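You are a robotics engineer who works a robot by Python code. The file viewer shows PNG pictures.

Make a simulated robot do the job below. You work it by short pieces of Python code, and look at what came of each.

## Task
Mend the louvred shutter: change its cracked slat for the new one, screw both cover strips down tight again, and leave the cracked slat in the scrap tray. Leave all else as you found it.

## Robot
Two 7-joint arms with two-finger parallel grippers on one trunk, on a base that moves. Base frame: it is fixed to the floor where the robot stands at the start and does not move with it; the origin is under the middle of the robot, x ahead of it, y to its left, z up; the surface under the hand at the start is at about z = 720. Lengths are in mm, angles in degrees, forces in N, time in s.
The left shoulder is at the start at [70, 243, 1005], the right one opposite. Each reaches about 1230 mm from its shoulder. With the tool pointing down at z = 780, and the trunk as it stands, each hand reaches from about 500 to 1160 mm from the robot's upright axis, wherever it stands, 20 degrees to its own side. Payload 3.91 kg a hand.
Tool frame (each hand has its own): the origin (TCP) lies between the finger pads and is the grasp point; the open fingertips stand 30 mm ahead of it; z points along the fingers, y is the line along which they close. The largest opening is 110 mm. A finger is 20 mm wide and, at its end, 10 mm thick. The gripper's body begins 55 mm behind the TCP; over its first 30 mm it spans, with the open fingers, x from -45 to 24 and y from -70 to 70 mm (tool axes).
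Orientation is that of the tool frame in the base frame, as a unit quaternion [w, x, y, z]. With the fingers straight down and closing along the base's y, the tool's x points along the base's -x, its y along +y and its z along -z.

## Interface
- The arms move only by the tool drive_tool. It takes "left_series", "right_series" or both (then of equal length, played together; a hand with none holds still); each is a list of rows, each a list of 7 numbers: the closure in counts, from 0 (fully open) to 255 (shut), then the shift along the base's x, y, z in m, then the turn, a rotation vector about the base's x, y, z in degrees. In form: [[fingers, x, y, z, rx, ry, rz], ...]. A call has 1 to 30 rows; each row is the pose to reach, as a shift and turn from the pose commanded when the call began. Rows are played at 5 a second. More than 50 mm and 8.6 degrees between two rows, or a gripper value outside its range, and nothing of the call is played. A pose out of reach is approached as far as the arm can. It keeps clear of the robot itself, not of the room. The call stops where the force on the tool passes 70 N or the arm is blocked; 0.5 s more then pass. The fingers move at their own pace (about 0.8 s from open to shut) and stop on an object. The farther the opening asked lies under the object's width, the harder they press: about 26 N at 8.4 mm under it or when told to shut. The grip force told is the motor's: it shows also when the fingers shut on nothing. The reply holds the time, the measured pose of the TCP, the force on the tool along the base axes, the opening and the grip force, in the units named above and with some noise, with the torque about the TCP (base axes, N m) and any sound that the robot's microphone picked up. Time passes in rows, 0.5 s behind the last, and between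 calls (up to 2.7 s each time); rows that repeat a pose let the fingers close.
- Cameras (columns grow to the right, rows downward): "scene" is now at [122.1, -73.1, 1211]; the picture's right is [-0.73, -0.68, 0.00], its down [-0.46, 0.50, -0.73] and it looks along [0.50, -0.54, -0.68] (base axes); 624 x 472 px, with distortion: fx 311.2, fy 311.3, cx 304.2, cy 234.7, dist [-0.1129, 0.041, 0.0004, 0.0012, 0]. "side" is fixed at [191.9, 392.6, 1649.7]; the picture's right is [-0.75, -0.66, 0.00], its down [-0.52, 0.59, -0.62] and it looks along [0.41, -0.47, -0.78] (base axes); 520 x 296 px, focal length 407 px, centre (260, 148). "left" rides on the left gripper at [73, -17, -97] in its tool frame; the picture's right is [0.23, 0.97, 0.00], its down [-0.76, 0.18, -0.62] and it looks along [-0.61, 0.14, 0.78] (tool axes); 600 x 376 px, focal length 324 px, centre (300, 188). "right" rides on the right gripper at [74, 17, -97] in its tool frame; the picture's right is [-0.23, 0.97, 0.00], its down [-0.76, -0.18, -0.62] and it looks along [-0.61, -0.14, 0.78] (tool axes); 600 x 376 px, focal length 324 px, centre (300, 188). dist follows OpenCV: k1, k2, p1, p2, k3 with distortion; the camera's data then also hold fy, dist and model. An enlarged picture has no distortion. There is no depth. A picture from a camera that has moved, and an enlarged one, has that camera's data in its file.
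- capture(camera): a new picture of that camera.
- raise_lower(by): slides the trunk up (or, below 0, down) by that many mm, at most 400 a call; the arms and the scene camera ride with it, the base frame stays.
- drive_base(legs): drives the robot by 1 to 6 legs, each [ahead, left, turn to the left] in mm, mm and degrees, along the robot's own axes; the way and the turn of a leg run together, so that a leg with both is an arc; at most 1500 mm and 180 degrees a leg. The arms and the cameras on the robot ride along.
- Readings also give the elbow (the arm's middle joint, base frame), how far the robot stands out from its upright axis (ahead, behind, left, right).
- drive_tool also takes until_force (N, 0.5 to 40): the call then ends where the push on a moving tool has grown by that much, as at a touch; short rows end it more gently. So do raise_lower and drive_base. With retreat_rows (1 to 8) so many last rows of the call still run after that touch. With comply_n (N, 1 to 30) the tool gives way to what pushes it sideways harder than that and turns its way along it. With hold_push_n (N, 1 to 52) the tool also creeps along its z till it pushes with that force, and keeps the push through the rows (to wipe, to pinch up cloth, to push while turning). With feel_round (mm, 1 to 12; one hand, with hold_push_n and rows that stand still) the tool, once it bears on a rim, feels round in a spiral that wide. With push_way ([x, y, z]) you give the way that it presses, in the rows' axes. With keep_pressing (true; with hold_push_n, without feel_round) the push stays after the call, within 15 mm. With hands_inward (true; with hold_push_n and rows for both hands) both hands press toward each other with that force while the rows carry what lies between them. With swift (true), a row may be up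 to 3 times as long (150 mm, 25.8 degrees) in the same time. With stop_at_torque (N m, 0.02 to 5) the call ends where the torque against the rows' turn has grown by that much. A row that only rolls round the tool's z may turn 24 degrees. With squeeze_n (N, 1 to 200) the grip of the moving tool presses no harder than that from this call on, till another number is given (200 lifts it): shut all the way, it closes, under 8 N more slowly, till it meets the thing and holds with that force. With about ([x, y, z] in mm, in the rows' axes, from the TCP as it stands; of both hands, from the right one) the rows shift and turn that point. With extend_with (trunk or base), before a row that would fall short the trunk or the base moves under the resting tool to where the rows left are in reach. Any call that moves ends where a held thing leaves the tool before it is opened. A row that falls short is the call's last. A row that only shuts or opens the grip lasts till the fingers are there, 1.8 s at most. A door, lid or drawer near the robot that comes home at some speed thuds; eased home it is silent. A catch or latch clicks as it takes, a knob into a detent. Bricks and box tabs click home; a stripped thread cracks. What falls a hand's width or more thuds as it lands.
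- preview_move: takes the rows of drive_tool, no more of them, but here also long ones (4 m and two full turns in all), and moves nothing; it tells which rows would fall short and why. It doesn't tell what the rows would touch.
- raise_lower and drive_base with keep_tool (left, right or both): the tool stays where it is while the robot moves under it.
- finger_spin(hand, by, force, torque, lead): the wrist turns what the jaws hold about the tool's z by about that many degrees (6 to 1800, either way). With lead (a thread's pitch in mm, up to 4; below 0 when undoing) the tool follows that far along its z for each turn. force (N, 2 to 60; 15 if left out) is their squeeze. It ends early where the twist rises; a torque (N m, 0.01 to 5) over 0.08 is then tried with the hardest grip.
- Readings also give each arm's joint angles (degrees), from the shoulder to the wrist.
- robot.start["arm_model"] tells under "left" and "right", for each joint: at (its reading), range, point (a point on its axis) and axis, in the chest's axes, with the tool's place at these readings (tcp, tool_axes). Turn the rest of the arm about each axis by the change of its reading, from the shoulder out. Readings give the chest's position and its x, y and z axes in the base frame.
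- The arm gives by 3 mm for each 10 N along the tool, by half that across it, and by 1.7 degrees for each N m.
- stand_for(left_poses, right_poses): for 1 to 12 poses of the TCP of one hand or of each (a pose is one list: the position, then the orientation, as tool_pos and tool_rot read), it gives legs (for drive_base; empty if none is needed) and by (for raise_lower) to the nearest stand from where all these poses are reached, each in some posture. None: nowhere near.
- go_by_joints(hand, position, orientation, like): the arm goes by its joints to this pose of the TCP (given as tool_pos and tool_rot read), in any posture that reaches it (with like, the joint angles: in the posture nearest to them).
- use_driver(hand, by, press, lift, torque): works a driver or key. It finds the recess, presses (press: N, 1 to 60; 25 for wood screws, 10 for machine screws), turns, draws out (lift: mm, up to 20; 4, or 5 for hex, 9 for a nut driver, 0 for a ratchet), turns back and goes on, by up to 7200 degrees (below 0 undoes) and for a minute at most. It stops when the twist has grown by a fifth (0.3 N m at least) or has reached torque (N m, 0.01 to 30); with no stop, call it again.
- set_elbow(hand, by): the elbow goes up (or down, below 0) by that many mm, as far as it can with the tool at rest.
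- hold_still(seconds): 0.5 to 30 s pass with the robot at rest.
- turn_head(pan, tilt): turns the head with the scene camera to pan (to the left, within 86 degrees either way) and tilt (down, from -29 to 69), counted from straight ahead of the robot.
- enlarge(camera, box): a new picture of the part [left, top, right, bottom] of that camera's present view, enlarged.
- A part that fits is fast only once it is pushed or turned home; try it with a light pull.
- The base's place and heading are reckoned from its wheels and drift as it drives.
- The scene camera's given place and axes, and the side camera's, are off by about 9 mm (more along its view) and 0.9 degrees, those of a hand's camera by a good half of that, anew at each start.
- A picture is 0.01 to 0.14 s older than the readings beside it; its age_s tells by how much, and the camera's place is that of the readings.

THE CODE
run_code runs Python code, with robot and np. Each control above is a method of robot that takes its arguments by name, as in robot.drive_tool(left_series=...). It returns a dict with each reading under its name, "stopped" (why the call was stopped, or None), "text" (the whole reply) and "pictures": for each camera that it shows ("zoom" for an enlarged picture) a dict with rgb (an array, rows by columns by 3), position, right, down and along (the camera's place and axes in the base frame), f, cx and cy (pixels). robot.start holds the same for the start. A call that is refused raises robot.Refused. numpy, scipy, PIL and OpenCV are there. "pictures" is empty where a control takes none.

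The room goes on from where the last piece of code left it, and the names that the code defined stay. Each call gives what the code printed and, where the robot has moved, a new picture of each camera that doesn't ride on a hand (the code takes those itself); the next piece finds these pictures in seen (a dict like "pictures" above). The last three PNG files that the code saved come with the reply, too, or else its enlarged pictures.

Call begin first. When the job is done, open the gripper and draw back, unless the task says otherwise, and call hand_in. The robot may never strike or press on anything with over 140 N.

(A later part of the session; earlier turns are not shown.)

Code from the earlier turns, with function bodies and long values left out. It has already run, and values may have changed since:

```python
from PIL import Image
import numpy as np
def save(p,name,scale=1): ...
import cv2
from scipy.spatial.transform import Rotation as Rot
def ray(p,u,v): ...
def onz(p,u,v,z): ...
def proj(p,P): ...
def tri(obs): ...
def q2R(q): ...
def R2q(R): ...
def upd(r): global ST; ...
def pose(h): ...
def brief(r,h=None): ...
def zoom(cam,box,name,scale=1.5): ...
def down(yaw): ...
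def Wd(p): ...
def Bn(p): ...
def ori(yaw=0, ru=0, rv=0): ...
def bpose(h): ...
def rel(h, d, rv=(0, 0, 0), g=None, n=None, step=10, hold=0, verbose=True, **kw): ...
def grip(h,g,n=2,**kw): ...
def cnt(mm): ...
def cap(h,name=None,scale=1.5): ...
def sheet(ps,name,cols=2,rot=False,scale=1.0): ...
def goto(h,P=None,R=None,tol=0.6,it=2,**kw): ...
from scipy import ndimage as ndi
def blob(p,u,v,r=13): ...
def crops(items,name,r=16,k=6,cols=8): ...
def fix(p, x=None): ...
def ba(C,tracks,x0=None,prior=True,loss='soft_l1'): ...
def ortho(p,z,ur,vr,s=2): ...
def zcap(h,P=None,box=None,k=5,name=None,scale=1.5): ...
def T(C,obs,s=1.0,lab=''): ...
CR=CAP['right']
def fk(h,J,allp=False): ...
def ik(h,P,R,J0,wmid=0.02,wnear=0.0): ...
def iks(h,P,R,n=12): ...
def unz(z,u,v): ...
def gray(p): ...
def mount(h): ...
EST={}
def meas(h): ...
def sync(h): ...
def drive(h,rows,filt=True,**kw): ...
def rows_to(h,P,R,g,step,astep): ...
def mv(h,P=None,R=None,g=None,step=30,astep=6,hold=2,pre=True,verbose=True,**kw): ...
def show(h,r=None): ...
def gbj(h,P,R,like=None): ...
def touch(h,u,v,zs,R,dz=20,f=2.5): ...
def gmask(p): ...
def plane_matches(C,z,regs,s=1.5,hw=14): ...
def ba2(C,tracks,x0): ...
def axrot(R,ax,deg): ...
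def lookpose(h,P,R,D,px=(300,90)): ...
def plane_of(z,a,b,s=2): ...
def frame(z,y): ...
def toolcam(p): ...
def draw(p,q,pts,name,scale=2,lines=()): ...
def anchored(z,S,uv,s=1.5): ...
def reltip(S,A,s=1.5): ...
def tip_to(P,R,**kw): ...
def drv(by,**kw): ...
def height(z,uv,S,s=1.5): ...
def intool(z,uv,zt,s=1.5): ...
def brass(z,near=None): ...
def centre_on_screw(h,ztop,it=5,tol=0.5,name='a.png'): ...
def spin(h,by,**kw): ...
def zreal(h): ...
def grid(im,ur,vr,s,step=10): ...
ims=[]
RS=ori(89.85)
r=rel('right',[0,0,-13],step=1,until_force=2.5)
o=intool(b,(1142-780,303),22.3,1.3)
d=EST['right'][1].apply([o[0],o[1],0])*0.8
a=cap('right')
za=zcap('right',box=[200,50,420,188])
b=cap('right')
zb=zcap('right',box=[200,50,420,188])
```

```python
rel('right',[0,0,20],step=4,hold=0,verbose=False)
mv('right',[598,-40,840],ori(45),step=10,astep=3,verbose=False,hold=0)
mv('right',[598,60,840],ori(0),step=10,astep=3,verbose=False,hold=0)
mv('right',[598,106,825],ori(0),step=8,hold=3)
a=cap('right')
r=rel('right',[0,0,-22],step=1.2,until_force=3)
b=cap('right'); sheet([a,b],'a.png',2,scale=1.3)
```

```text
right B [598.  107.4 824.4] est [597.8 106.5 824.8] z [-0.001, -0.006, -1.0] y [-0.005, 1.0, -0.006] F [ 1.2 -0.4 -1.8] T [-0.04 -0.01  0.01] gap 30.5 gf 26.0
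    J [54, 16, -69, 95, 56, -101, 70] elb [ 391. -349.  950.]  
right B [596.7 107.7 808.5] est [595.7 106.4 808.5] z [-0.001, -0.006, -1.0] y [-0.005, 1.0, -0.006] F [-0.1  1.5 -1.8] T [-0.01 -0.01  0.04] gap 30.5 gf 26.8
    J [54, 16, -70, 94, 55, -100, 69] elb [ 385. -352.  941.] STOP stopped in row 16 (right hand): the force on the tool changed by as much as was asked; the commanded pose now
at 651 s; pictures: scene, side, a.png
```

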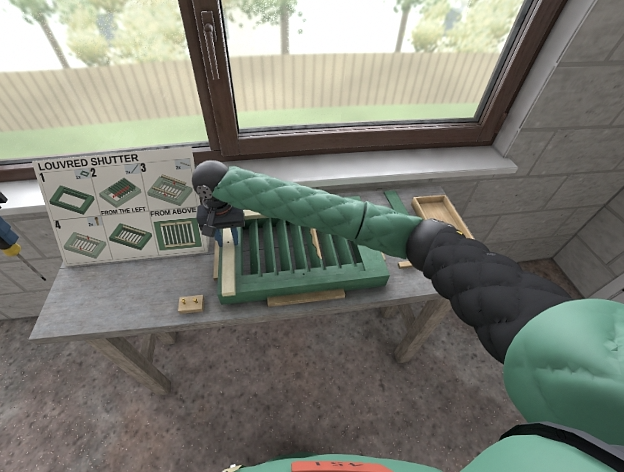

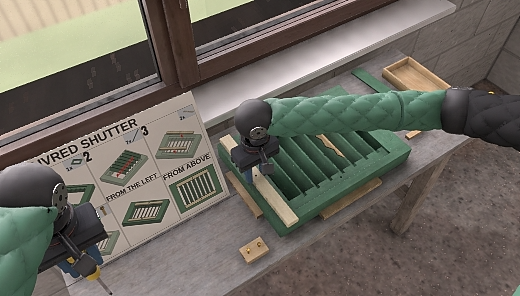

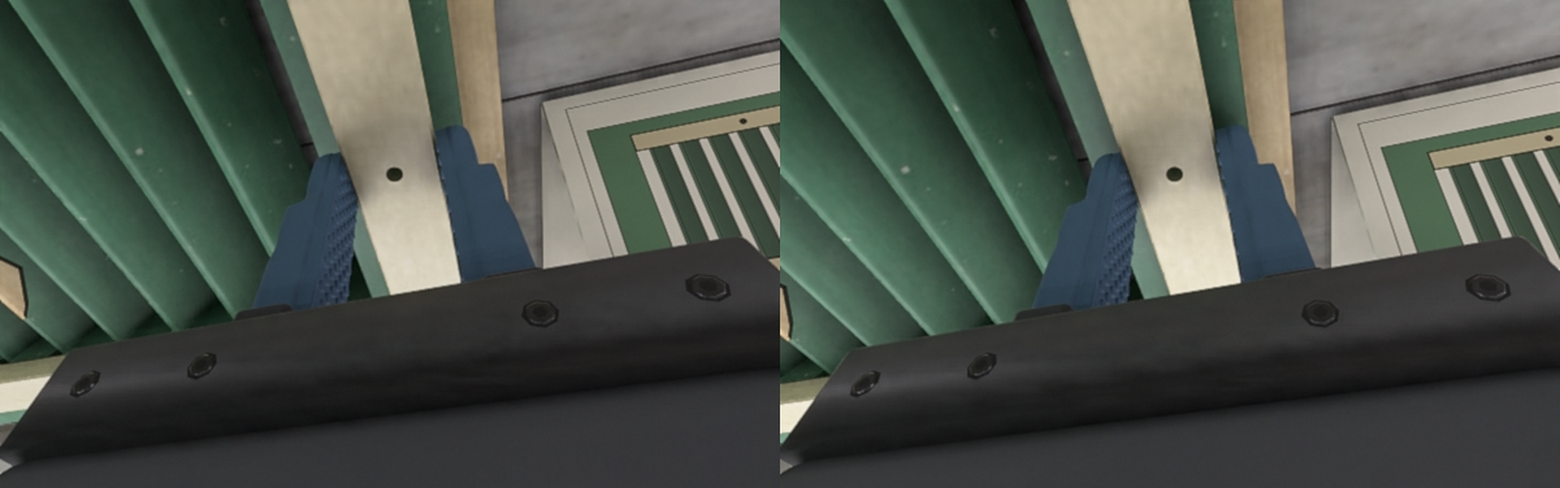

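```python
grip('right',cnt(46),n=3); PARK_N=meas('right')[0]; print(PARK_N)
rel('right',[0,0,45],step=8,hold=2,verbose=False)
def elbow(h,by):
    r=upd(robot.set_elbow(hand=h,by=by)); sync(h); show(h)
elbow('right',150)
mv('right',[714.4,-85.8,850],RS,hold=4,verbose=False)
mv('right',[714.4,-85.8,810],RS,step=10,hold=3)
r=rel('right',[0,0,-13],step=1,until_force=2.5)
if r['stopped']: rel('right',[0,0,1.2],hold=2,filt=False)
def darkhole(z,near=(300,200),r=110):
    g=cv2.GaussianBlur(z['rgb'],(0,0),1).astype(float)[...,0]
    x0,y0=int(near[0]),int(near[1]); ya,xa=max(0,y0-r),max(0,x0-r); c=g[ya:y0+r,xa:x0+r]
    bg=cv2.medianBlur(c.astype(np.uint8),101).astype(float); m=ndi.binary_fill_holes((c<0.75*bg)&(bg>110))
    l,n=ndi.label(m); best=None
    for k in range(1,n+1):
        ys,xs=np.nonzero(l==k)
        if len(ys)<150 or ys.min()==0 or xs.min()==0 or ys.max()==m.shape[0]-1 or xs.max()==m.shape[1]-1: continue
        q=len(ys)/((np.ptp(xs)+1)*(np.ptp(ys)+1)*np.pi/4)
        if best is None or q>best[0]: best=(q,xa+(xs.min()+xs.max()+1)/2,ya+(ys.min()+ys.max()+1)/2,np.ptp(xs)+1)
    return best
b=zcap('right',box=[200,50,420,188],name='a.png'); hb=darkhole(b,(280,230),70); print(hb, intool(b,hb[1:3],22.3,1))
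```

```text
right B [597.2 107.4 808.5] est [595.7 106.4 808.5] z [-0.001, -0.006, -1.0] y [-0.005, 1.0, -0.006] F [ 0.3 -0.1  0.7] T [-0.03 -0.01  0.  ] gap 45.7 gf 0.2
    J [54, 16, -70, 94, 55, -100, 69] elb [ 385. -351.  942.]  
[596.79 106.77 808.93]
right B [596.8 108.  855.1] est [597.6 107.3 854.5] z [0.002, -0.002, -1.0] y [0.003, 1.0, -0.002] F [ 0.4 -0.5 -0.7] T [ 0.    0.   -0.03] gap 45.7 gf 0.1
    J [74, 19, -92, 96, 74, -85, 79] elb [ 456. -377. 1104.]  
right B [715.4 -87.2 808.6] est [714.8 -86.4 809.5] z [0.002, -0.001, -1.0] y [-1.0, -0.006, -0.002] F [ 0.5  0.2 -0.5] T [-0.01 -0.    0.  ] gap 45.7 gf 0.1
    J [78, 31, -98, 87, 80, -75, -31] elb [ 424. -485. 1137.]  
right B [714.4 -86.4 800.7] est [716.1 -87.  800.4] z [0.002, -0.001, -1.0] y [-1.0, -0.006, -0.002] F [-0.4 -0.2  0.5] T [-0.03 -0.02  0.01] gap 45.7 gf 0.0
    J [77, 31, -98, 87, 79, -75, -31] elb [ 427. -482. 1130.] STOP stopped in row 12 (right hand): the force on the tool changed by as much as was asked; the commanded pose now  
right B [714.9 -87.  801.4] est [716.1 -87.  801.6] z [0.002, -0.001, -1.0] y [-1.0, -0.006, -0.002] F [ 0.3  0.8 -0.3] T [-0.03 -0.03  0.  ] gap 45.7 gf 0.0
    J [78, 31, -98, 87, 79, -75, -31] elb [ 427. -482. 1130.]  
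(np.float64(0.9626663571738947), np.float64(295.0), np.float64(236.0), np.int64(36)) [-1.66  1.77 22.3 ]
at 664 s; pictures: scene, side, a.png
```

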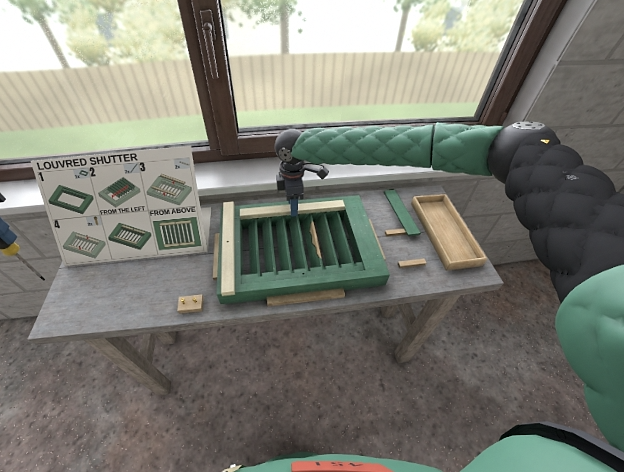

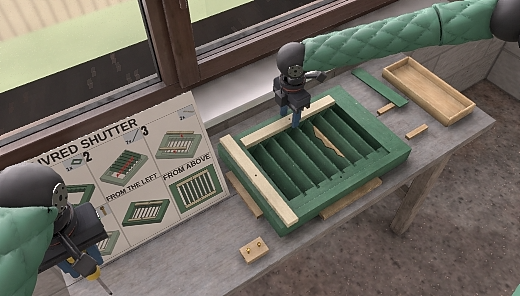

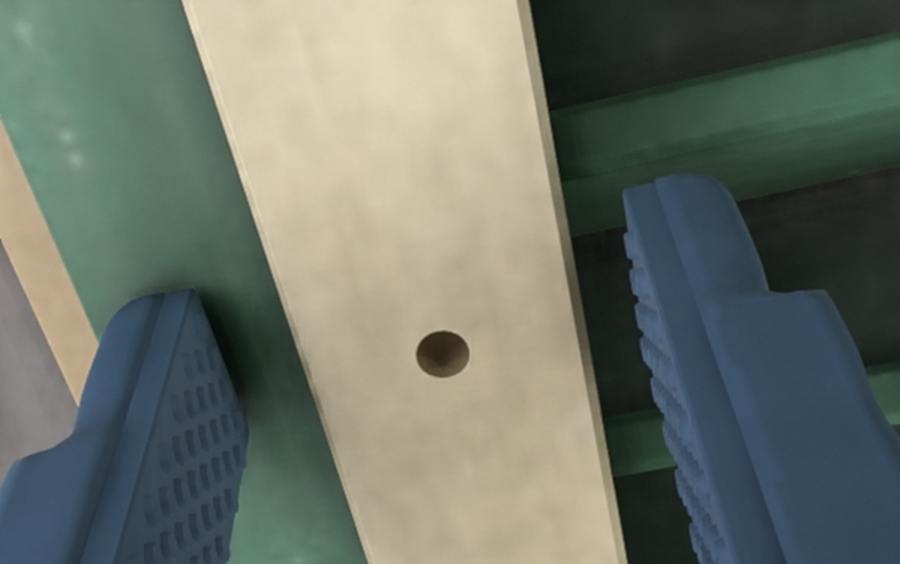

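```python
o=intool(b,hb[1:3],22.6,1); d=EST['right'][1].apply([o[0],o[1],0])*0.8; rel('right',[d[0],d[1],0],hold=3,filt=False)
grip('right',cnt(35),n=2); grip('right',255,n=4)
za=zcap('right',box=[200,50,420,188]); STRIP_F=dict(P=meas('right')[0],R=EST['right'][1],est=EST['right'][0].copy(),z=za)
r=rel('right',[0,0,16],step=1.5,hold=2,until_force=6)
assert not r['stopped']
zb=zcap('right',box=[200,50,420,188])
rel('right',[0,0,25],step=4,hold=0,verbose=False)
mv('right',[620,-60,845],ori(45),step=10,astep=3,verbose=False,hold=0)
mv('right',[598,20,845],ori(0),step=10,astep=3,verbose=False,hold=0)
mv('right',[598,36,825],ori(0),step=8,hold=3)
r=rel('right',[0,0,-22],step=1.2,until_force=3)
b=cap('right'); sheet([za,zb,b],'a.png',2,scale=1.3)
```

```text
right B [712.4 -85.5 800.2] est [714.7 -85.5 801.6] z [0.002, -0.001, -1.0] y [-1.0, -0.006, -0.002] F [ 0.4 -0.3 -0.4] T [-0.02  0.03 -0.01] gap 45.7 gf 0.1
    J [77, 31, -98, 87, 79, -75, -31] elb [ 427. -482. 1130.]  
right B [714.1 -85.1 801.2] est [714.7 -85.5 801.6] z [0.002, -0.001, -1.0] y [-1.0, -0.006, -0.002] F [0.4 0.2 0.3] T [ 0.04 -0.02  0.  ] gap 34.7 gf 0.0
    J [78, 30, -98, 87, 79, -75, -31] elb [ 427. -481. 1133.]  
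right B [714.  -85.2 801. ] est [714.7 -85.5 801.6] z [0.0, -0.003, -1.0] y [-1.0, -0.005, -0.0] F [ 0.1 -0.2  0.2] T [-0.03 -0.04 -0.03] gap 30.5 gf 26.4
    J [77, 30, -98, 87, 79, -75, -31] elb [ 427. -481. 1133.]  
right B [713.7 -86.  817.3] est [714.7 -85.9 817.4] z [-0.001, -0.004, -1.0] y [-1.0, -0.006, 0.001] F [-0.3 -0.1 -1.8] T [ 0.    0.03 -0.01] gap 30.5 gf 26.3
    J [78, 31, -97, 88, 80, -76, -31] elb [ 425. -483. 1140.]  
right B [596.2  38.3 826.1] est [597.2  36.7 825. ] z [0.001, -0.006, -1.0] y [0.001, 1.0, -0.006] F [-0.4  0.2 -0.4] T [-0.01 -0.01  0.02] gap 30.5 gf 26.3
    J [73, 25, -93, 100, 72, -83, 76] elb [ 436. -437. 1095.]  
right B [597.1  37.1 809.3] est [596.8  36.4 809. ] z [0.001, -0.006, -1.0] y [0.001, 1.0, -0.006] F [ 0.4 -0.7 -1.1] T [0.02 0.01 0.01] gap 30.5 gf 26.4
    J [72, 25, -93, 99, 72, -82, 76] elb [ 431. -434. 1086.] STOP stopped in row 17 (right hand): the force on the tool changed by as much as was asked; the commanded pose now
at 684 s; pictures: scene, side, a.png
```

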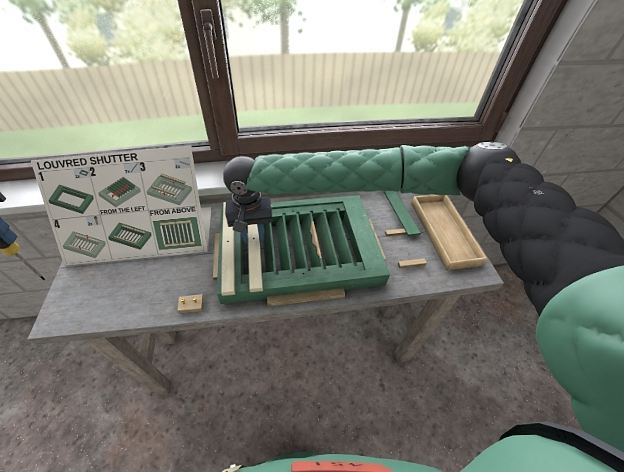

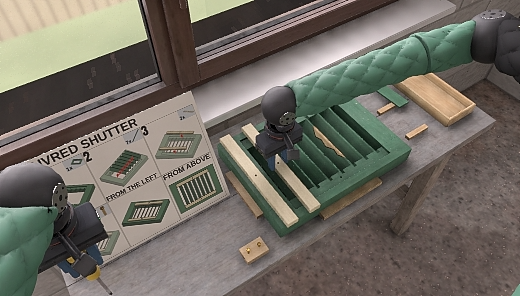

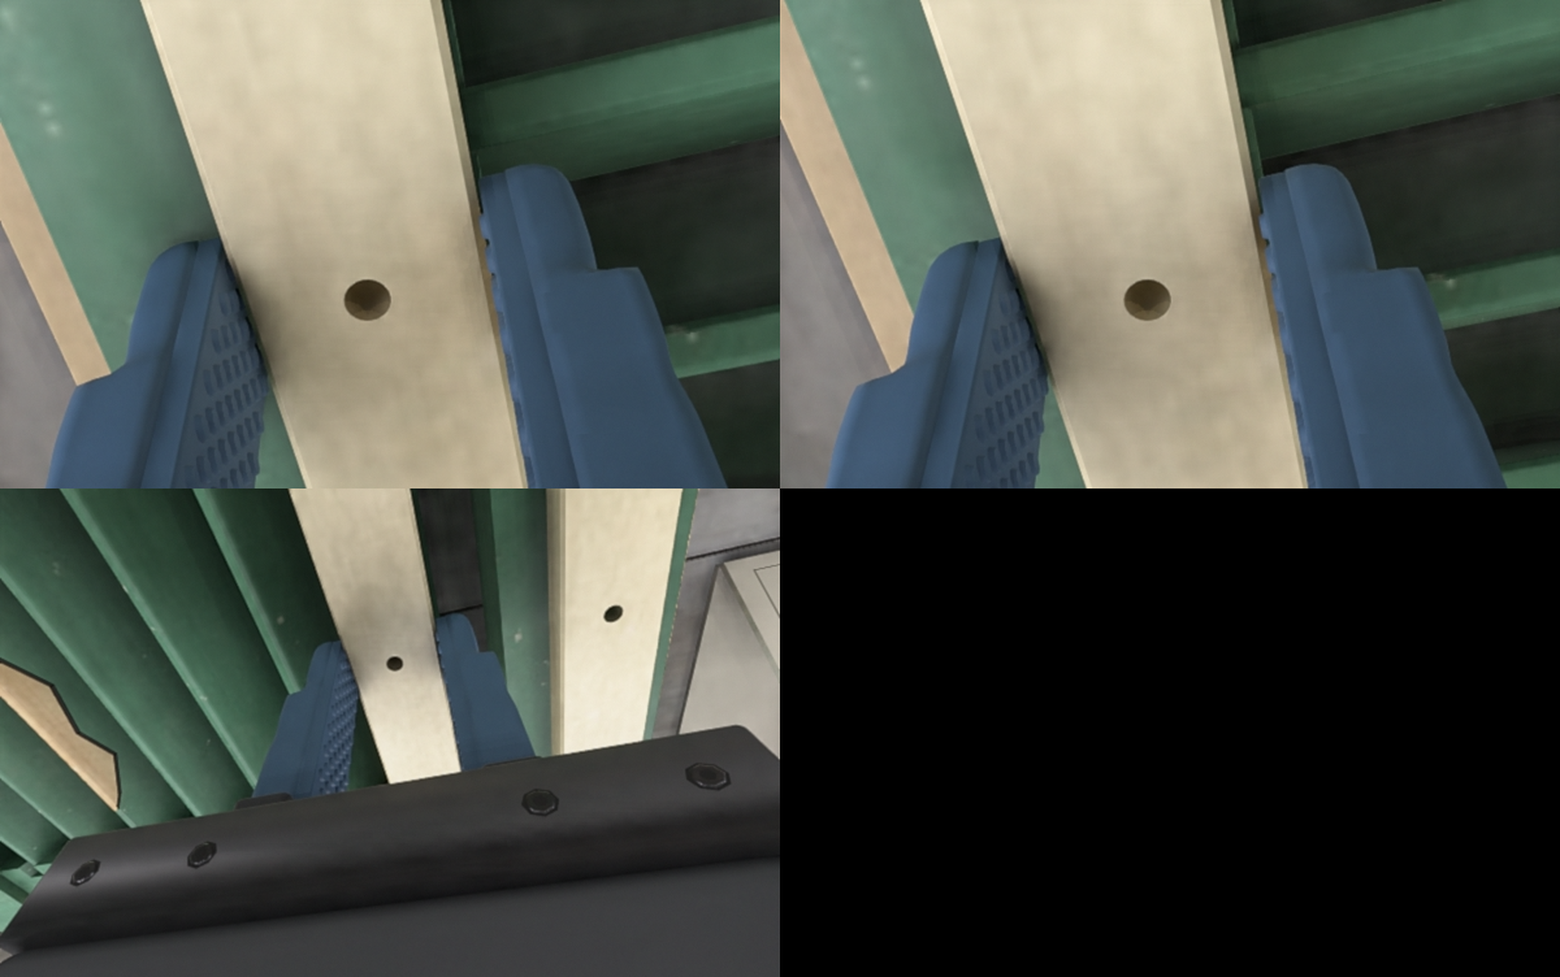

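```python
grip('right',cnt(46),n=3); PARK_F=meas('right')[0]; print(PARK_F)
rel('right',[0,0,45],step=8,hold=2,verbose=False)
mv('right',[640,-140,830],ori(0,0,-10),g=0,hold=4)
gf1=zcap('right',[700,-140,748],k=3,name='a.png',scale=2)
mv('right',[700,-150,840],ori(0,25,10),hold=4)
gf2=zcap('right',[708,-140,760],k=3.5,name='b.png',scale=2)
mv('right',[510,-150,840],ori(0,25,10),hold=4)
gn1=zcap('right',[490,-140,760],k=3.5,name='c.png',scale=2)
```

```text
right B [597.1  35.3 808.7] est [596.8  36.4 809. ] z [0.002, 0.002, -1.0] y [0.001, 1.0, 0.002] F [-1.8 -0.1 -0.4] T [ 0.05 -0.02 -0.01] gap 45.9 gf 0.0
    J [72, 25, -93, 99, 72, -82, 76] elb [ 433. -438. 1087.]  
[597.82  34.61 808.79]
right B [ 641.6 -142.4  831.1] est [ 641.  -140.4  830.1] z [0.173, -0.001, -0.985] y [-0.002, 1.0, -0.002] F [ 0.6 -0.   0. ] T [0.03 0.01 0.  ] gap 109.7 gf 0.0
    J [74, 42, -93, 105, 65, -76, 68] elb [ 365. -574. 1124.]  
right B [ 698.7 -150.6  840.1] est [ 699.8 -150.2  839.8] z [-0.173, 0.422, -0.89] y [0.004, 0.904, 0.428] F [-1.  -1.3  0. ] T [0.03 0.01 0.  ] gap 109.7 gf 0.1
    J [69, 41, -83, 87, 100, -72, 39] elb [ 358. -566. 1089.]  
right B [ 508.4 -148.7  840.7] est [ 509.6 -149.8  840.2] z [-0.172, 0.419, -0.892] y [0.006, 0.905, 0.424] F [-0.2 -0.3  0.2] T [0.02 0.01 0.  ] gap 109.7 gf 0.0
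    J [65, 54, -85, 115, 92, -66, 54] elb [ 274. -652. 1095.]
at 693 s; pictures: scene, side, a.png, b.png, c.png
```

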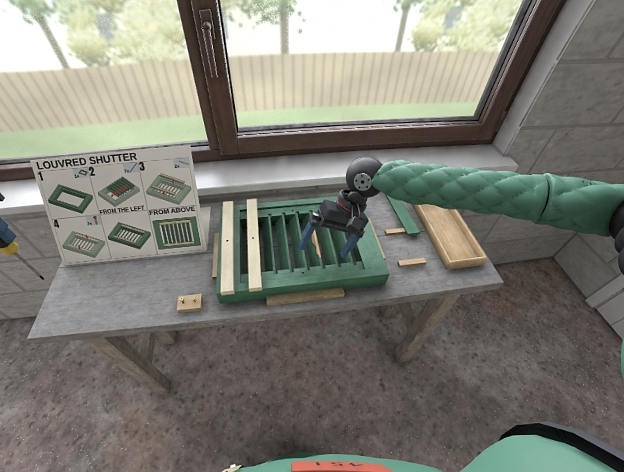

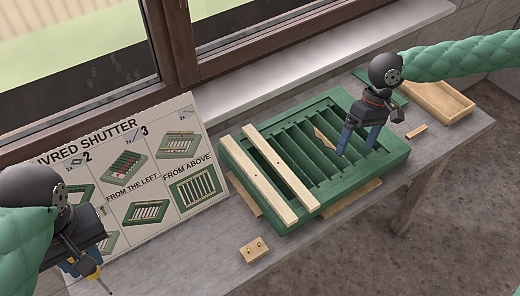

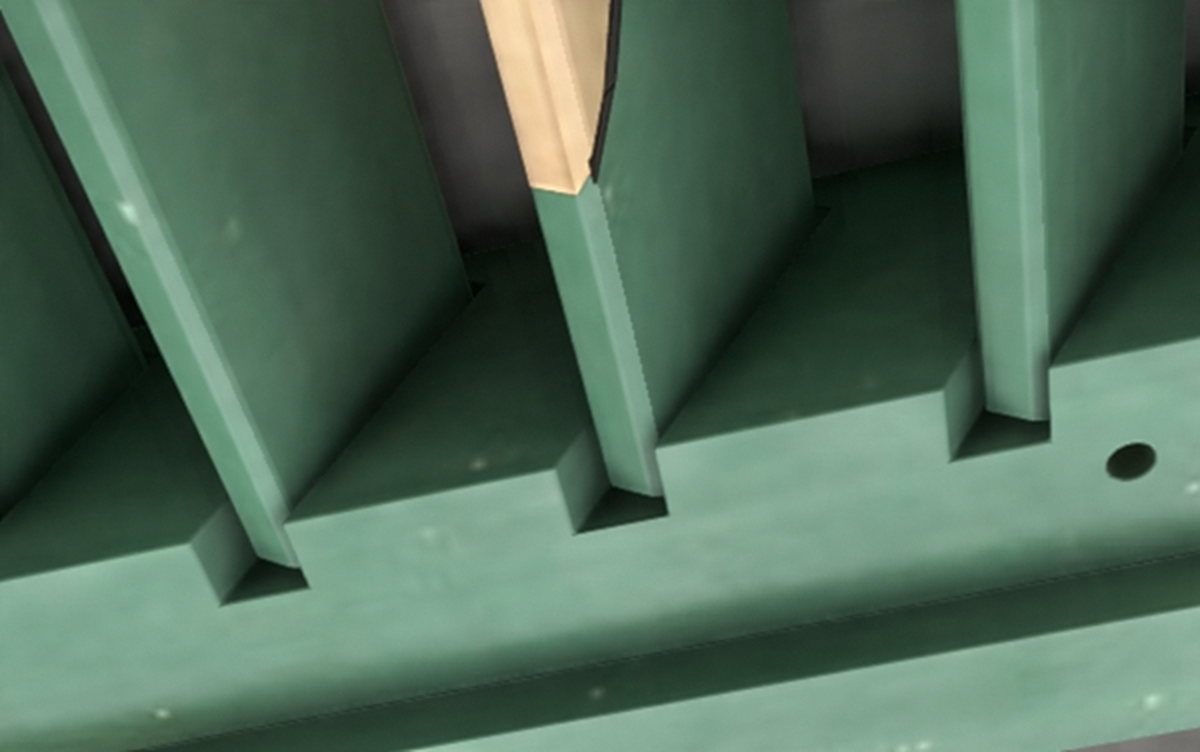

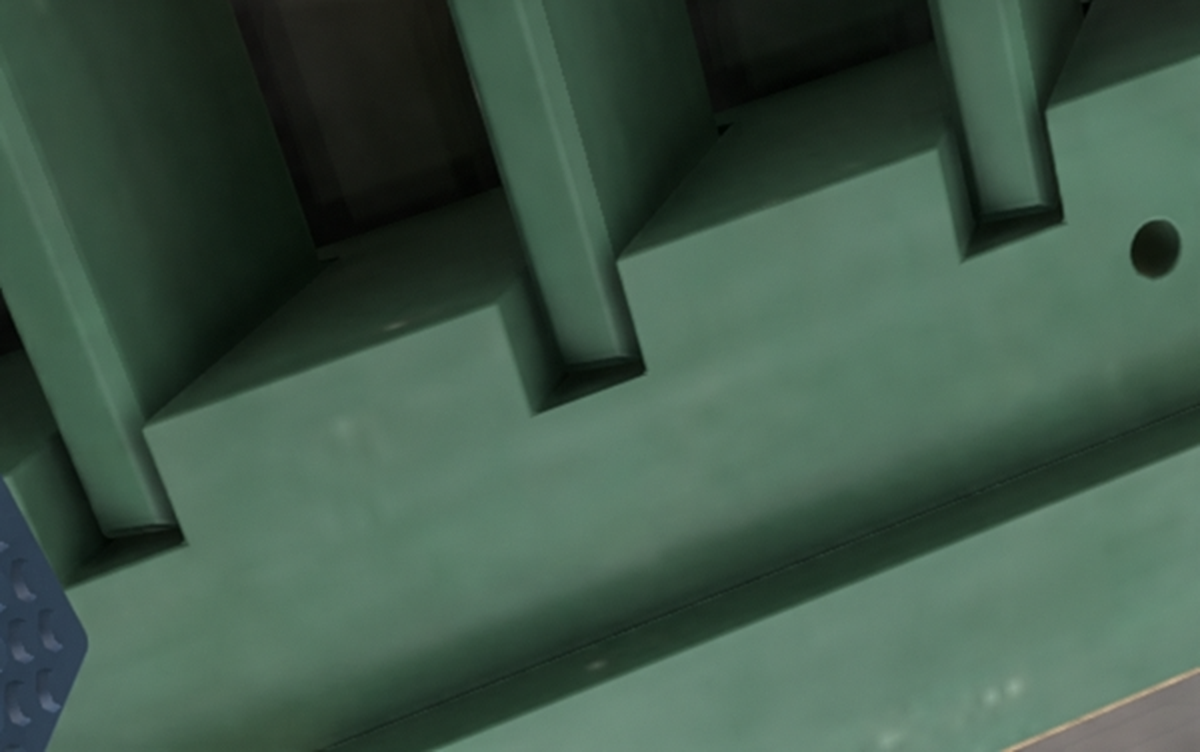

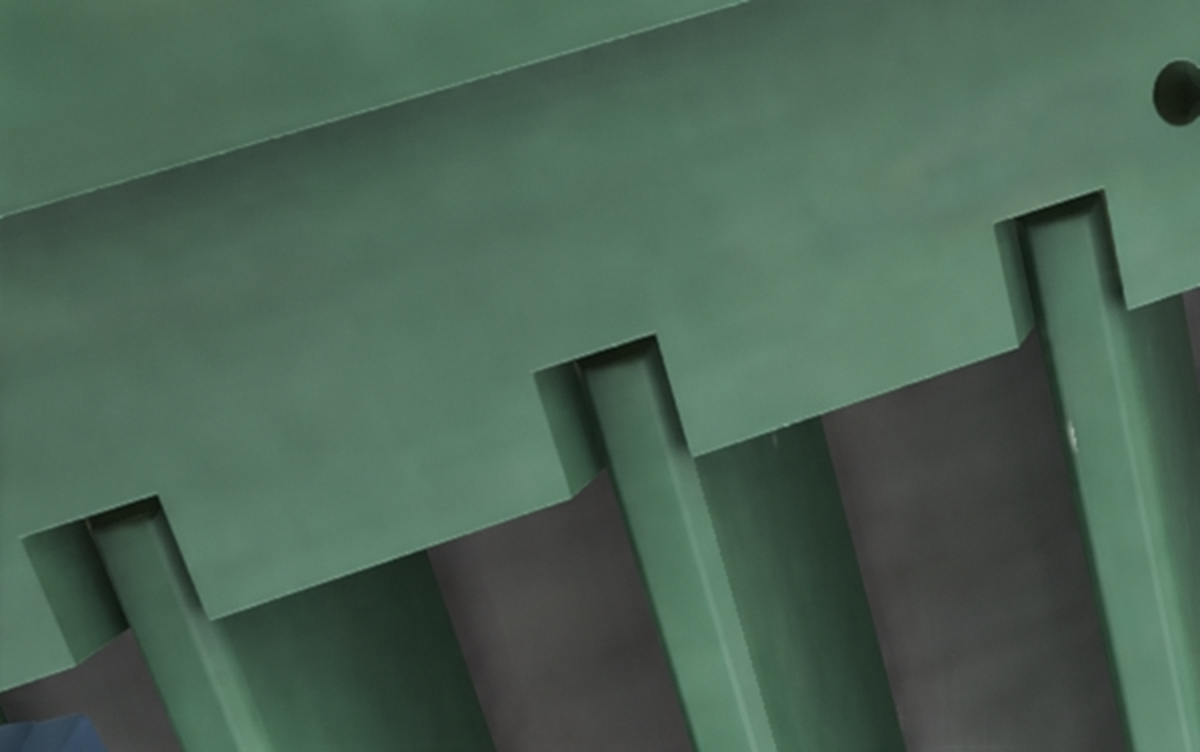

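```python
def onu(p,u,v,U):
    o,d=ray(p,u,v); return o+d*(U-o[0])/d[0]
for lab,z,pts in (('gf1',gf1,[(554,470),(576,534),(668,515),(657,446),(1131,461)]),('gf2',gf2,[(496,305),(534,415),(647,373),(617,260),(1155,248)]),('gn1',gn1,[(571,499),(533,372),(656,334),(693,457),(1179,93)])):
    print(lab); print(np.array([onz(fix(z),u/2,v/2,762) for u,v in pts]))
for lab,z,pts in (('gf1',gf1,[(657,446),(829,207),(287,522),(484,285)]),('gf2',gf2,[(617,260),(732,122),(144,427),(340,258)])):
    q=fix(z); U=onz(q,pts[0][0]/2,pts[0][1]/2,762)[0]; A=np.array([onu(q,u/2,v/2,U) for u,v in pts]); print(A)
    for i in(0,2): d=A[i]-A[i+1]; print(np.degrees(np.arctan2(-d[1],d[2])),np.linalg.norm(d))
for uv1,uv2 in (((611,485),(568,366)),((659,497),(636,360))):
    print(tri([(fix(gf1),uv1[0]/2,uv1[1]/2),(fix(gf2),uv2[0]/2,uv2[1]/2)]))
```

```text
gf1
[[ 699.3  -146.29  762.  ]
 [ 709.36 -145.99  762.  ]
 [ 709.27 -135.49  762.  ]
 [ 698.91 -134.86  762.  ]
 [ 715.03  -85.01  762.  ]]
gf2
[[ 698.08 -147.27  762.  ]
 [ 708.09 -147.01  762.  ]
 [ 708.06 -136.38  762.  ]
 [ 697.91 -136.16  762.  ]
 [ 713.65  -86.26  762.  ]]
gn1
[[ 497.88 -146.12  762.  ]
 [ 487.34 -145.93  762.  ]
 [ 487.51 -135.16  762.  ]
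 [ 497.86 -135.06  762.  ]
 [ 482.04  -84.55  762.  ]]
[[ 698.91 -134.86  762.  ]
 [ 698.91 -111.16  727.08]
 [ 698.91 -176.51  761.95]
 [ 698.91 -152.92  727.32]]
34.16648851278715 42.20697337405881
34.26003934204249 41.903696925429195
[[ 697.91 -136.16  762.  ]
 [ 697.91 -111.58  726.11]
 [ 697.91 -177.75  761.75]
 [ 697.91 -153.54  726.58]]
34.40468919354105 43.500346558231854
34.54567775431708 42.694072775887314
(array([ 706.55, -141.57,  757.9 ]), [0.48, 0.48])
(array([ 707.21, -136.36,  760.76]), [0.36, 0.36])
at 693 s; pictures: none, as the robot has not moved
```

```python
SA=34.5; RSL=Rot.from_euler('z',-0.15,degrees=True)*ori(0,SA,0); sdir=RSL.as_matrix()[:,2]; sy=RSL.as_matrix()[:,1]
ETOP=np.array([598.1,-139.0,759.3])
def slat_tcp(depth): return ETOP+sdir*(depth-30)
mv('right',slat_tcp(-60),RSL,g=cnt(20),hold=3,verbose=False)
mv('right',slat_tcp(-8),RSL,step=10,hold=4)
a=cap('right'); q=fix(a)
draw(a,q,[ETOP+[du,0,0] for du in(-90,-60,-30,0,30,60)],'a.png',2)
zoom('scene',[270,190,400,288],'b.png')
```

```text
right B [ 596.1 -162.5  790.3] est [ 597.6 -160.7  790.7] z [0.001, 0.564, -0.825] y [0.007, 0.825, 0.564] F [-0.2  0.8 -0.7] T [-0.03  0.02  0.06] gap 19.9 gf 0.2
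    J [59, 52, -82, 104, 92, -53, 43] elb [ 270. -641. 1060.]
at 697 s; pictures: scene, side, a.png, b.png
```

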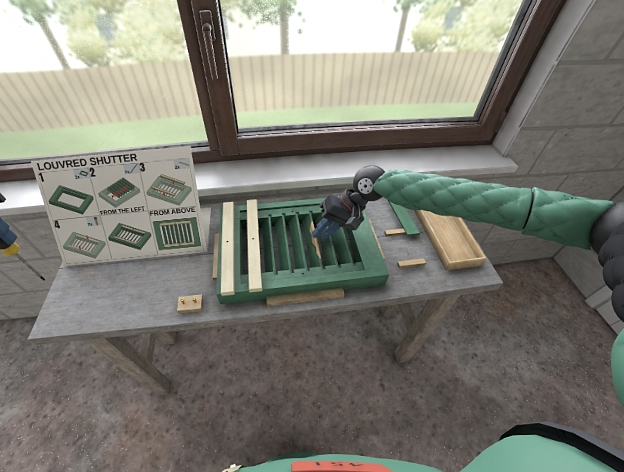

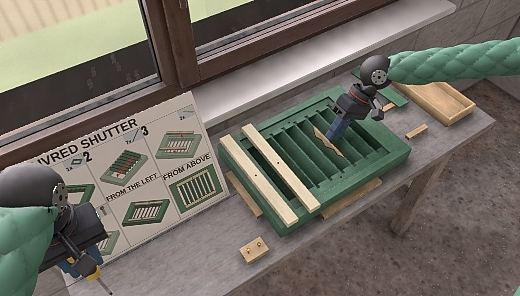

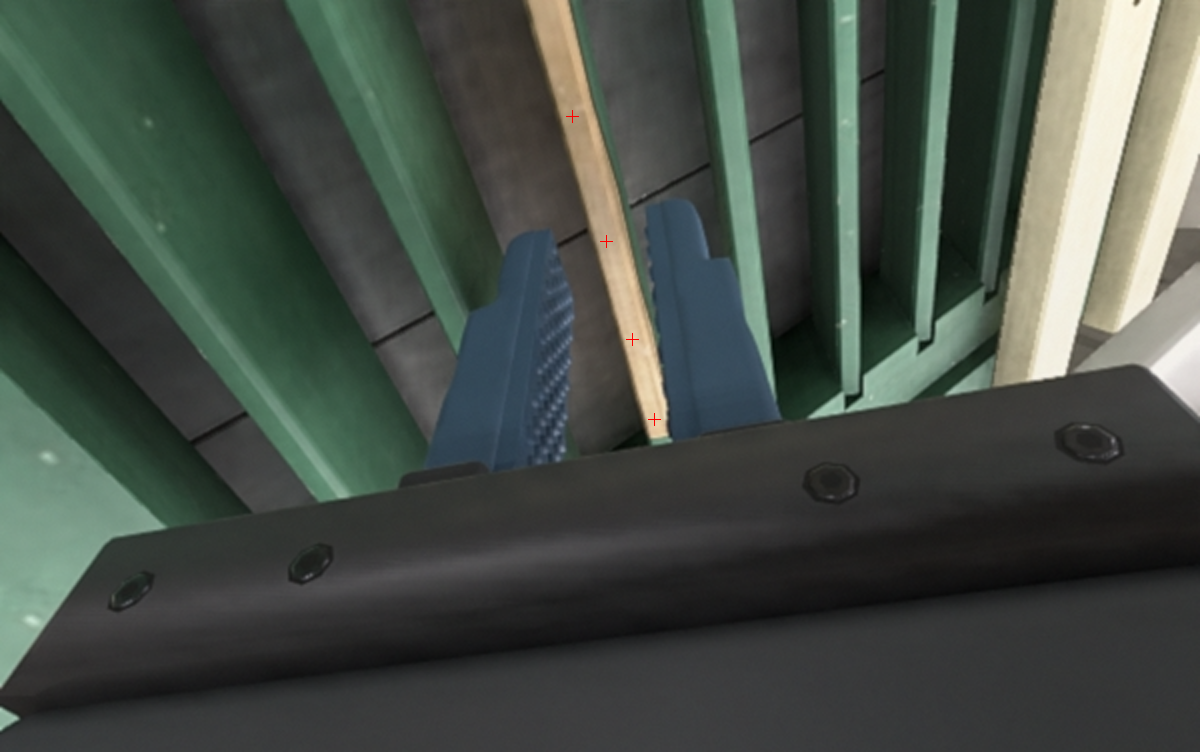

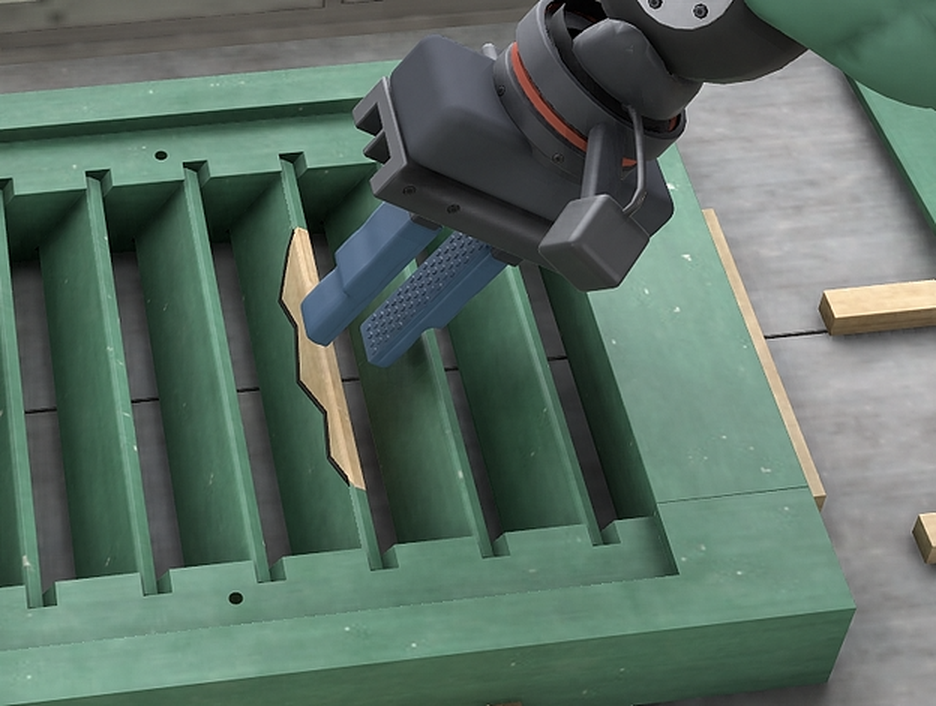

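```python
r=mv('right',slat_tcp(20),RSL,g=cnt(18),step=3,hold=3,until_force=3)
z=zcap('right',box=[170,0,470,188]); draw(z,toolcam(z),[[x,0.45,10] for x in(0,20,40,60)],'a.png',2)
zoom('scene',[270,190,400,288],'b.png')
```

```text
right B [ 598.4 -145.   767.4] est [ 598.1 -144.7  767.7] z [-0.002, 0.566, -0.825] y [0.005, 0.825, 0.566] F [-0.7 -1.3 -0.3] T [ 0.   -0.01  0.01] gap 17.7 gf 0.1
    J [59, 50, -83, 102, 92, -51, 43] elb [ 282. -628. 1051.]
at 700 s; pictures: scene, side, a.png, b.png
```

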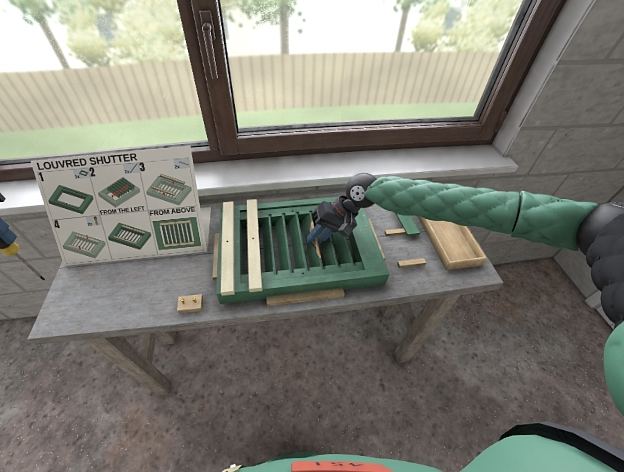

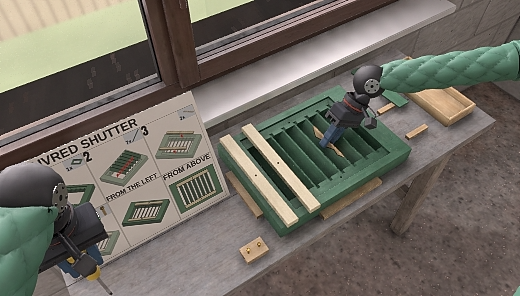

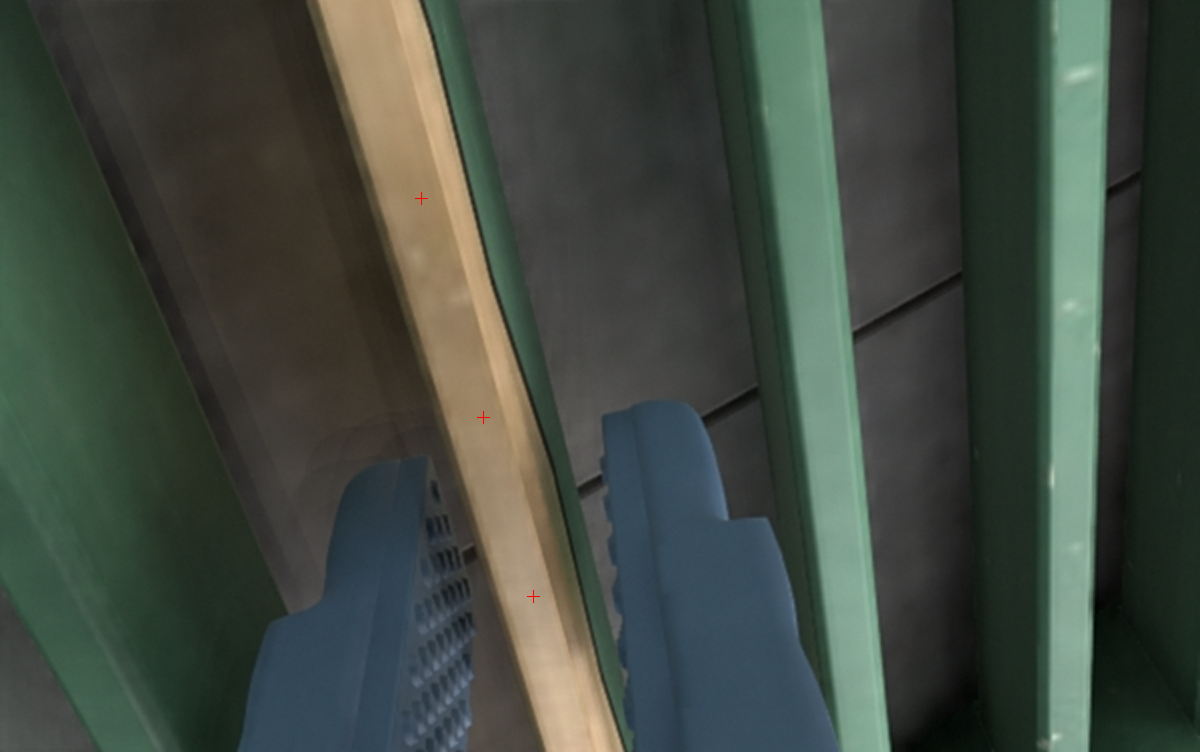

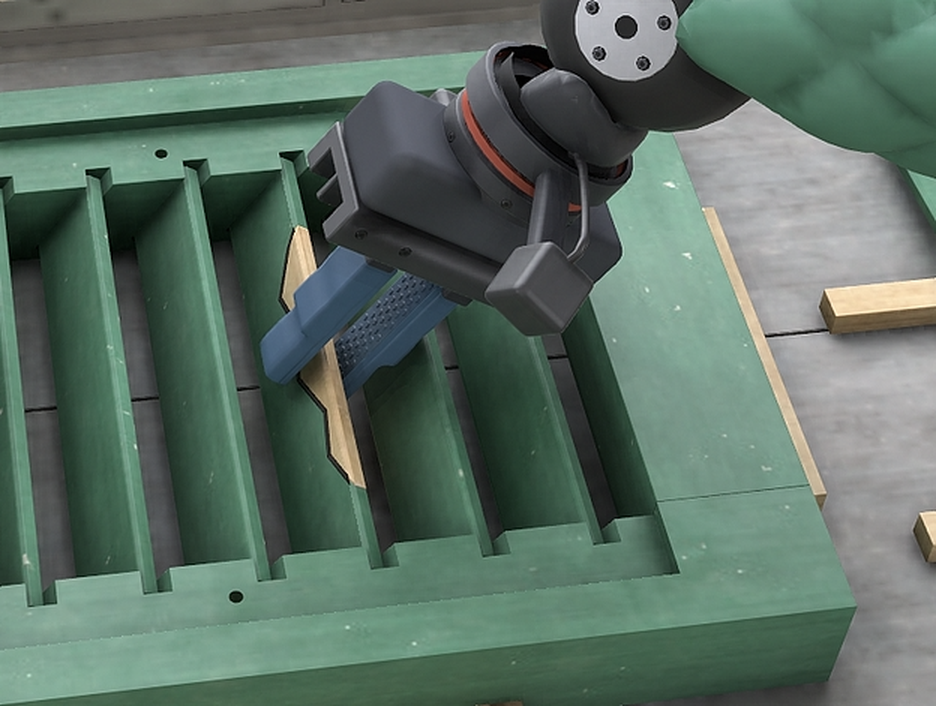

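```python
grip('right',cnt(10),n=2); grip('right',255,n=4)
OLD=dict(P=meas('right')[0],R=meas('right')[1],est=EST['right']); OLD['z']=zcap('right',box=[170,0,470,188]); print(OLD['P'])
for k in range(3):
    r=rel('right',-sdir*17,step=1.5,hold=1,until_force=8)
    if r['stopped']: break
OLD['z2']=zcap('right',box=[170,0,470,188]); sheet([OLD['z'],OLD['z2']],'a.png',2,scale=1.3)
zoom('scene',[250,180,410,301],'b.png')
```

```text
right B [ 598.  -145.1  767. ] est [ 598.1 -144.7  767.7] z [0.006, 0.565, -0.825] y [0.003, 0.825, 0.565] F [ 0.1  0.2 -0.6] T [-0.02  0.   -0.01] gap 9.6 gf 0.0
    J [59, 50, -84, 102, 91, -51, 44] elb [ 280. -628. 1050.]  
right B [ 598.5 -144.7  767.2] est [ 598.1 -144.7  767.7] z [0.004, 0.563, -0.826] y [0.002, 0.826, 0.563] F [-1.3 -0.7  0.3] T [-0.01  0.03  0.02] gap 6.9 gf 26.3
    J [59, 50, -84, 102, 91, -51, 44] elb [ 280. -630. 1053.]  
[ 598.5  -145.22  767.34]
right B [ 597.6 -154.7  781.1] est [ 598.  -154.3  781.7] z [0.0, 0.561, -0.828] y [0.002, 0.828, 0.561] F [-3.3 -2.1 -3.4] T [-0.14  0.07  0.08] gap 6.9 gf 25.9
    J [60, 51, -83, 103, 92, -52, 43] elb [ 278. -633. 1062.]  
right B [ 598.2 -164.4  794.9] est [ 598.  -164.   795.8] z [-0.003, 0.566, -0.824] y [0.002, 0.824, 0.566] F [-2.5 -0.4 -1. ] T [-0.04  0.16  0.12] gap 6.9 gf 26.0
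    J [60, 52, -82, 104, 93, -53, 42] elb [ 271. -646. 1064.]  
right B [ 599.9 -173.2  810. ] est [ 598.  -173.6  809.8] z [0.001, 0.566, -0.824] y [0.002, 0.824, 0.566] F [-0.7  0.   0.7] T [ 0.03 -0.    0.  ] gap 6.9 gf 26.4
    J [60, 53, -81, 105, 94, -54, 42] elb [ 266. -652. 1074.]
at 710 s; pictures: scene, side, a.png, b.png
```

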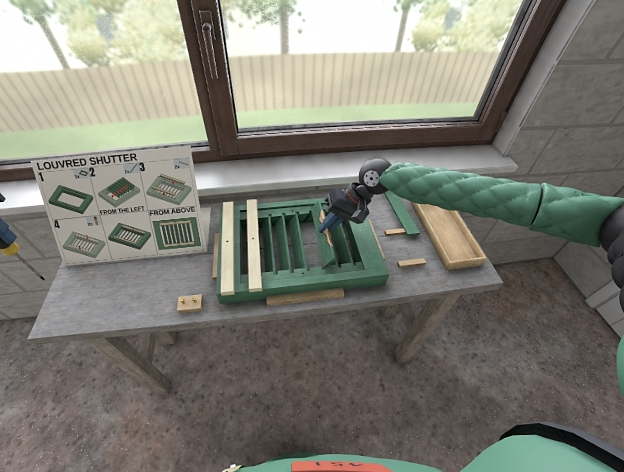

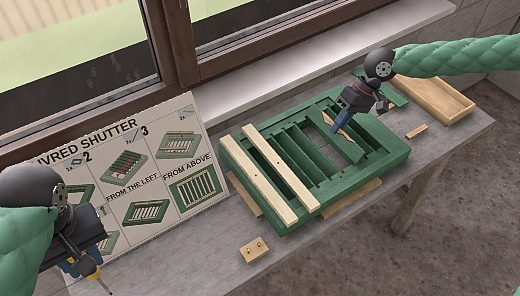

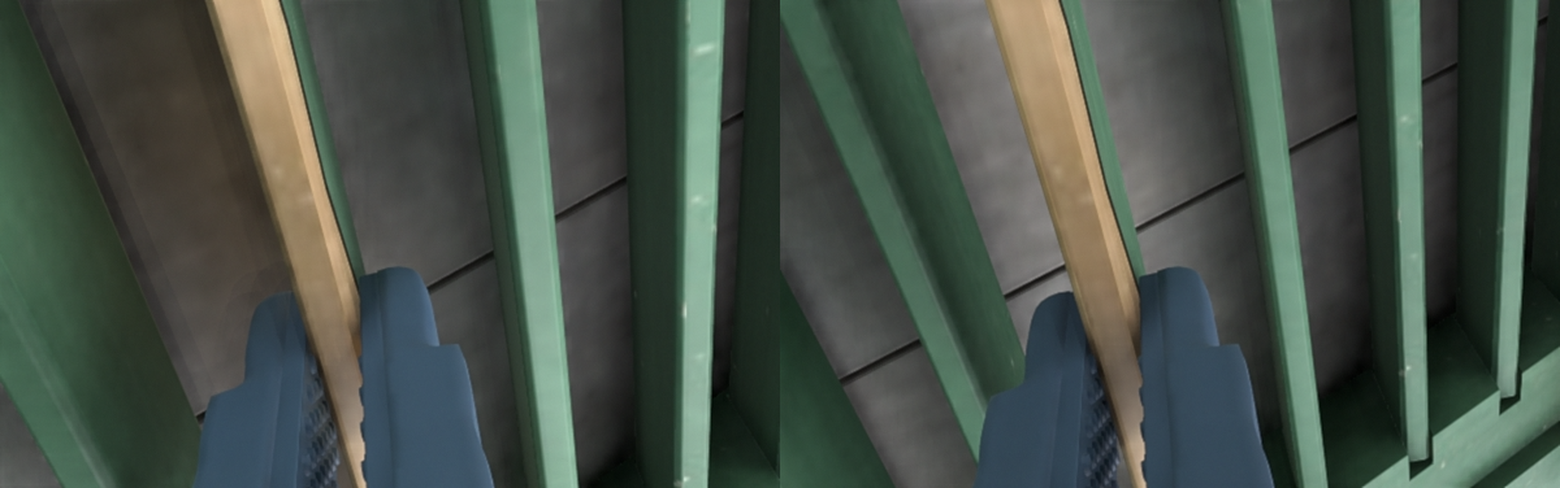

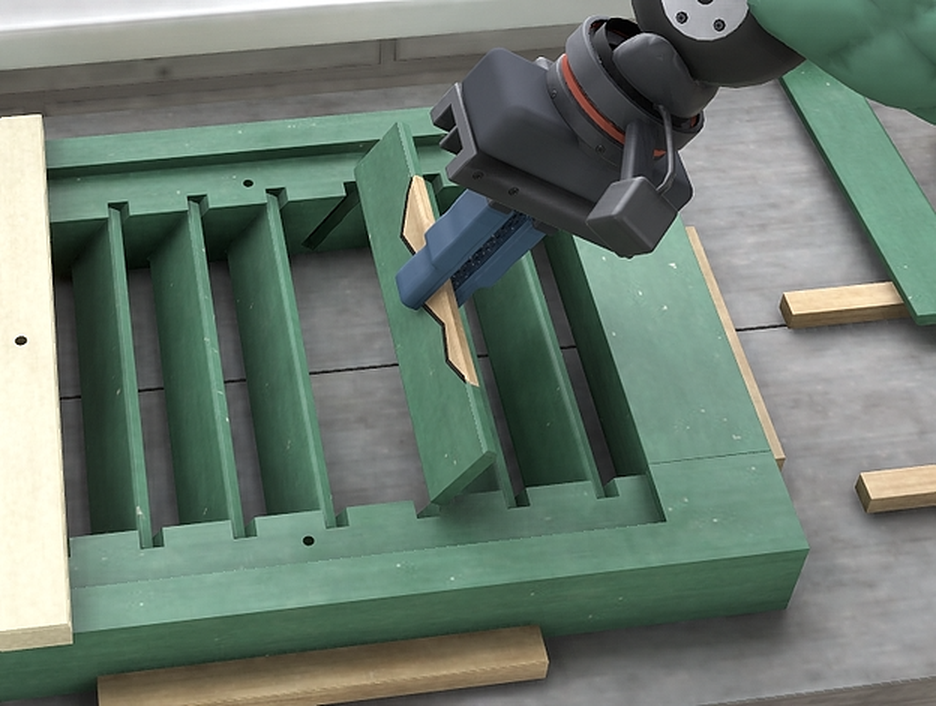

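```python
rel('right',-sdir*15+[0,0,45],step=8,verbose=False)
RT=ori(0,45,0)
mv('right',[601,-560,860],RT,step=15,astep=3,verbose=False)
mv('right',[601,-560,790],RT,step=10)
a=cap('right','a.png')
r=rel('right',[0,0,-34],step=1.5,until_force=2.5)
zoom('scene',[390,170,530,276],'b.png')
```

```text
right B [ 600.5 -560.8  790.6] est [ 601.  -560.   790.1] z [0.003, 0.707, -0.707] y [-0.003, 0.707, 0.707] F [ 0.1 -0.2  0.6] T [-0.01 -0.01  0.  ] gap 6.9 gf 25.7
    J [50, 70, -72, 80, 129, -68, -9] elb [ 128. -739. 1118.]  
right B [ 600.8 -560.4  766.5] est [ 600.4 -560.   766. ] z [0.003, 0.707, -0.707] y [-0.003, 0.707, 0.707] F [-0.3 -0.9 -0.6] T [0.01 0.01 0.01] gap 6.9 gf 26.2
    J [49, 69, -71, 78, 129, -67, -11] elb [ 133. -734. 1104.] STOP stopped in row 19 (right hand): the force on the tool changed by as much as was asked; the commanded pose now
at 725 s; pictures: scene, side, a.png, b.png
```

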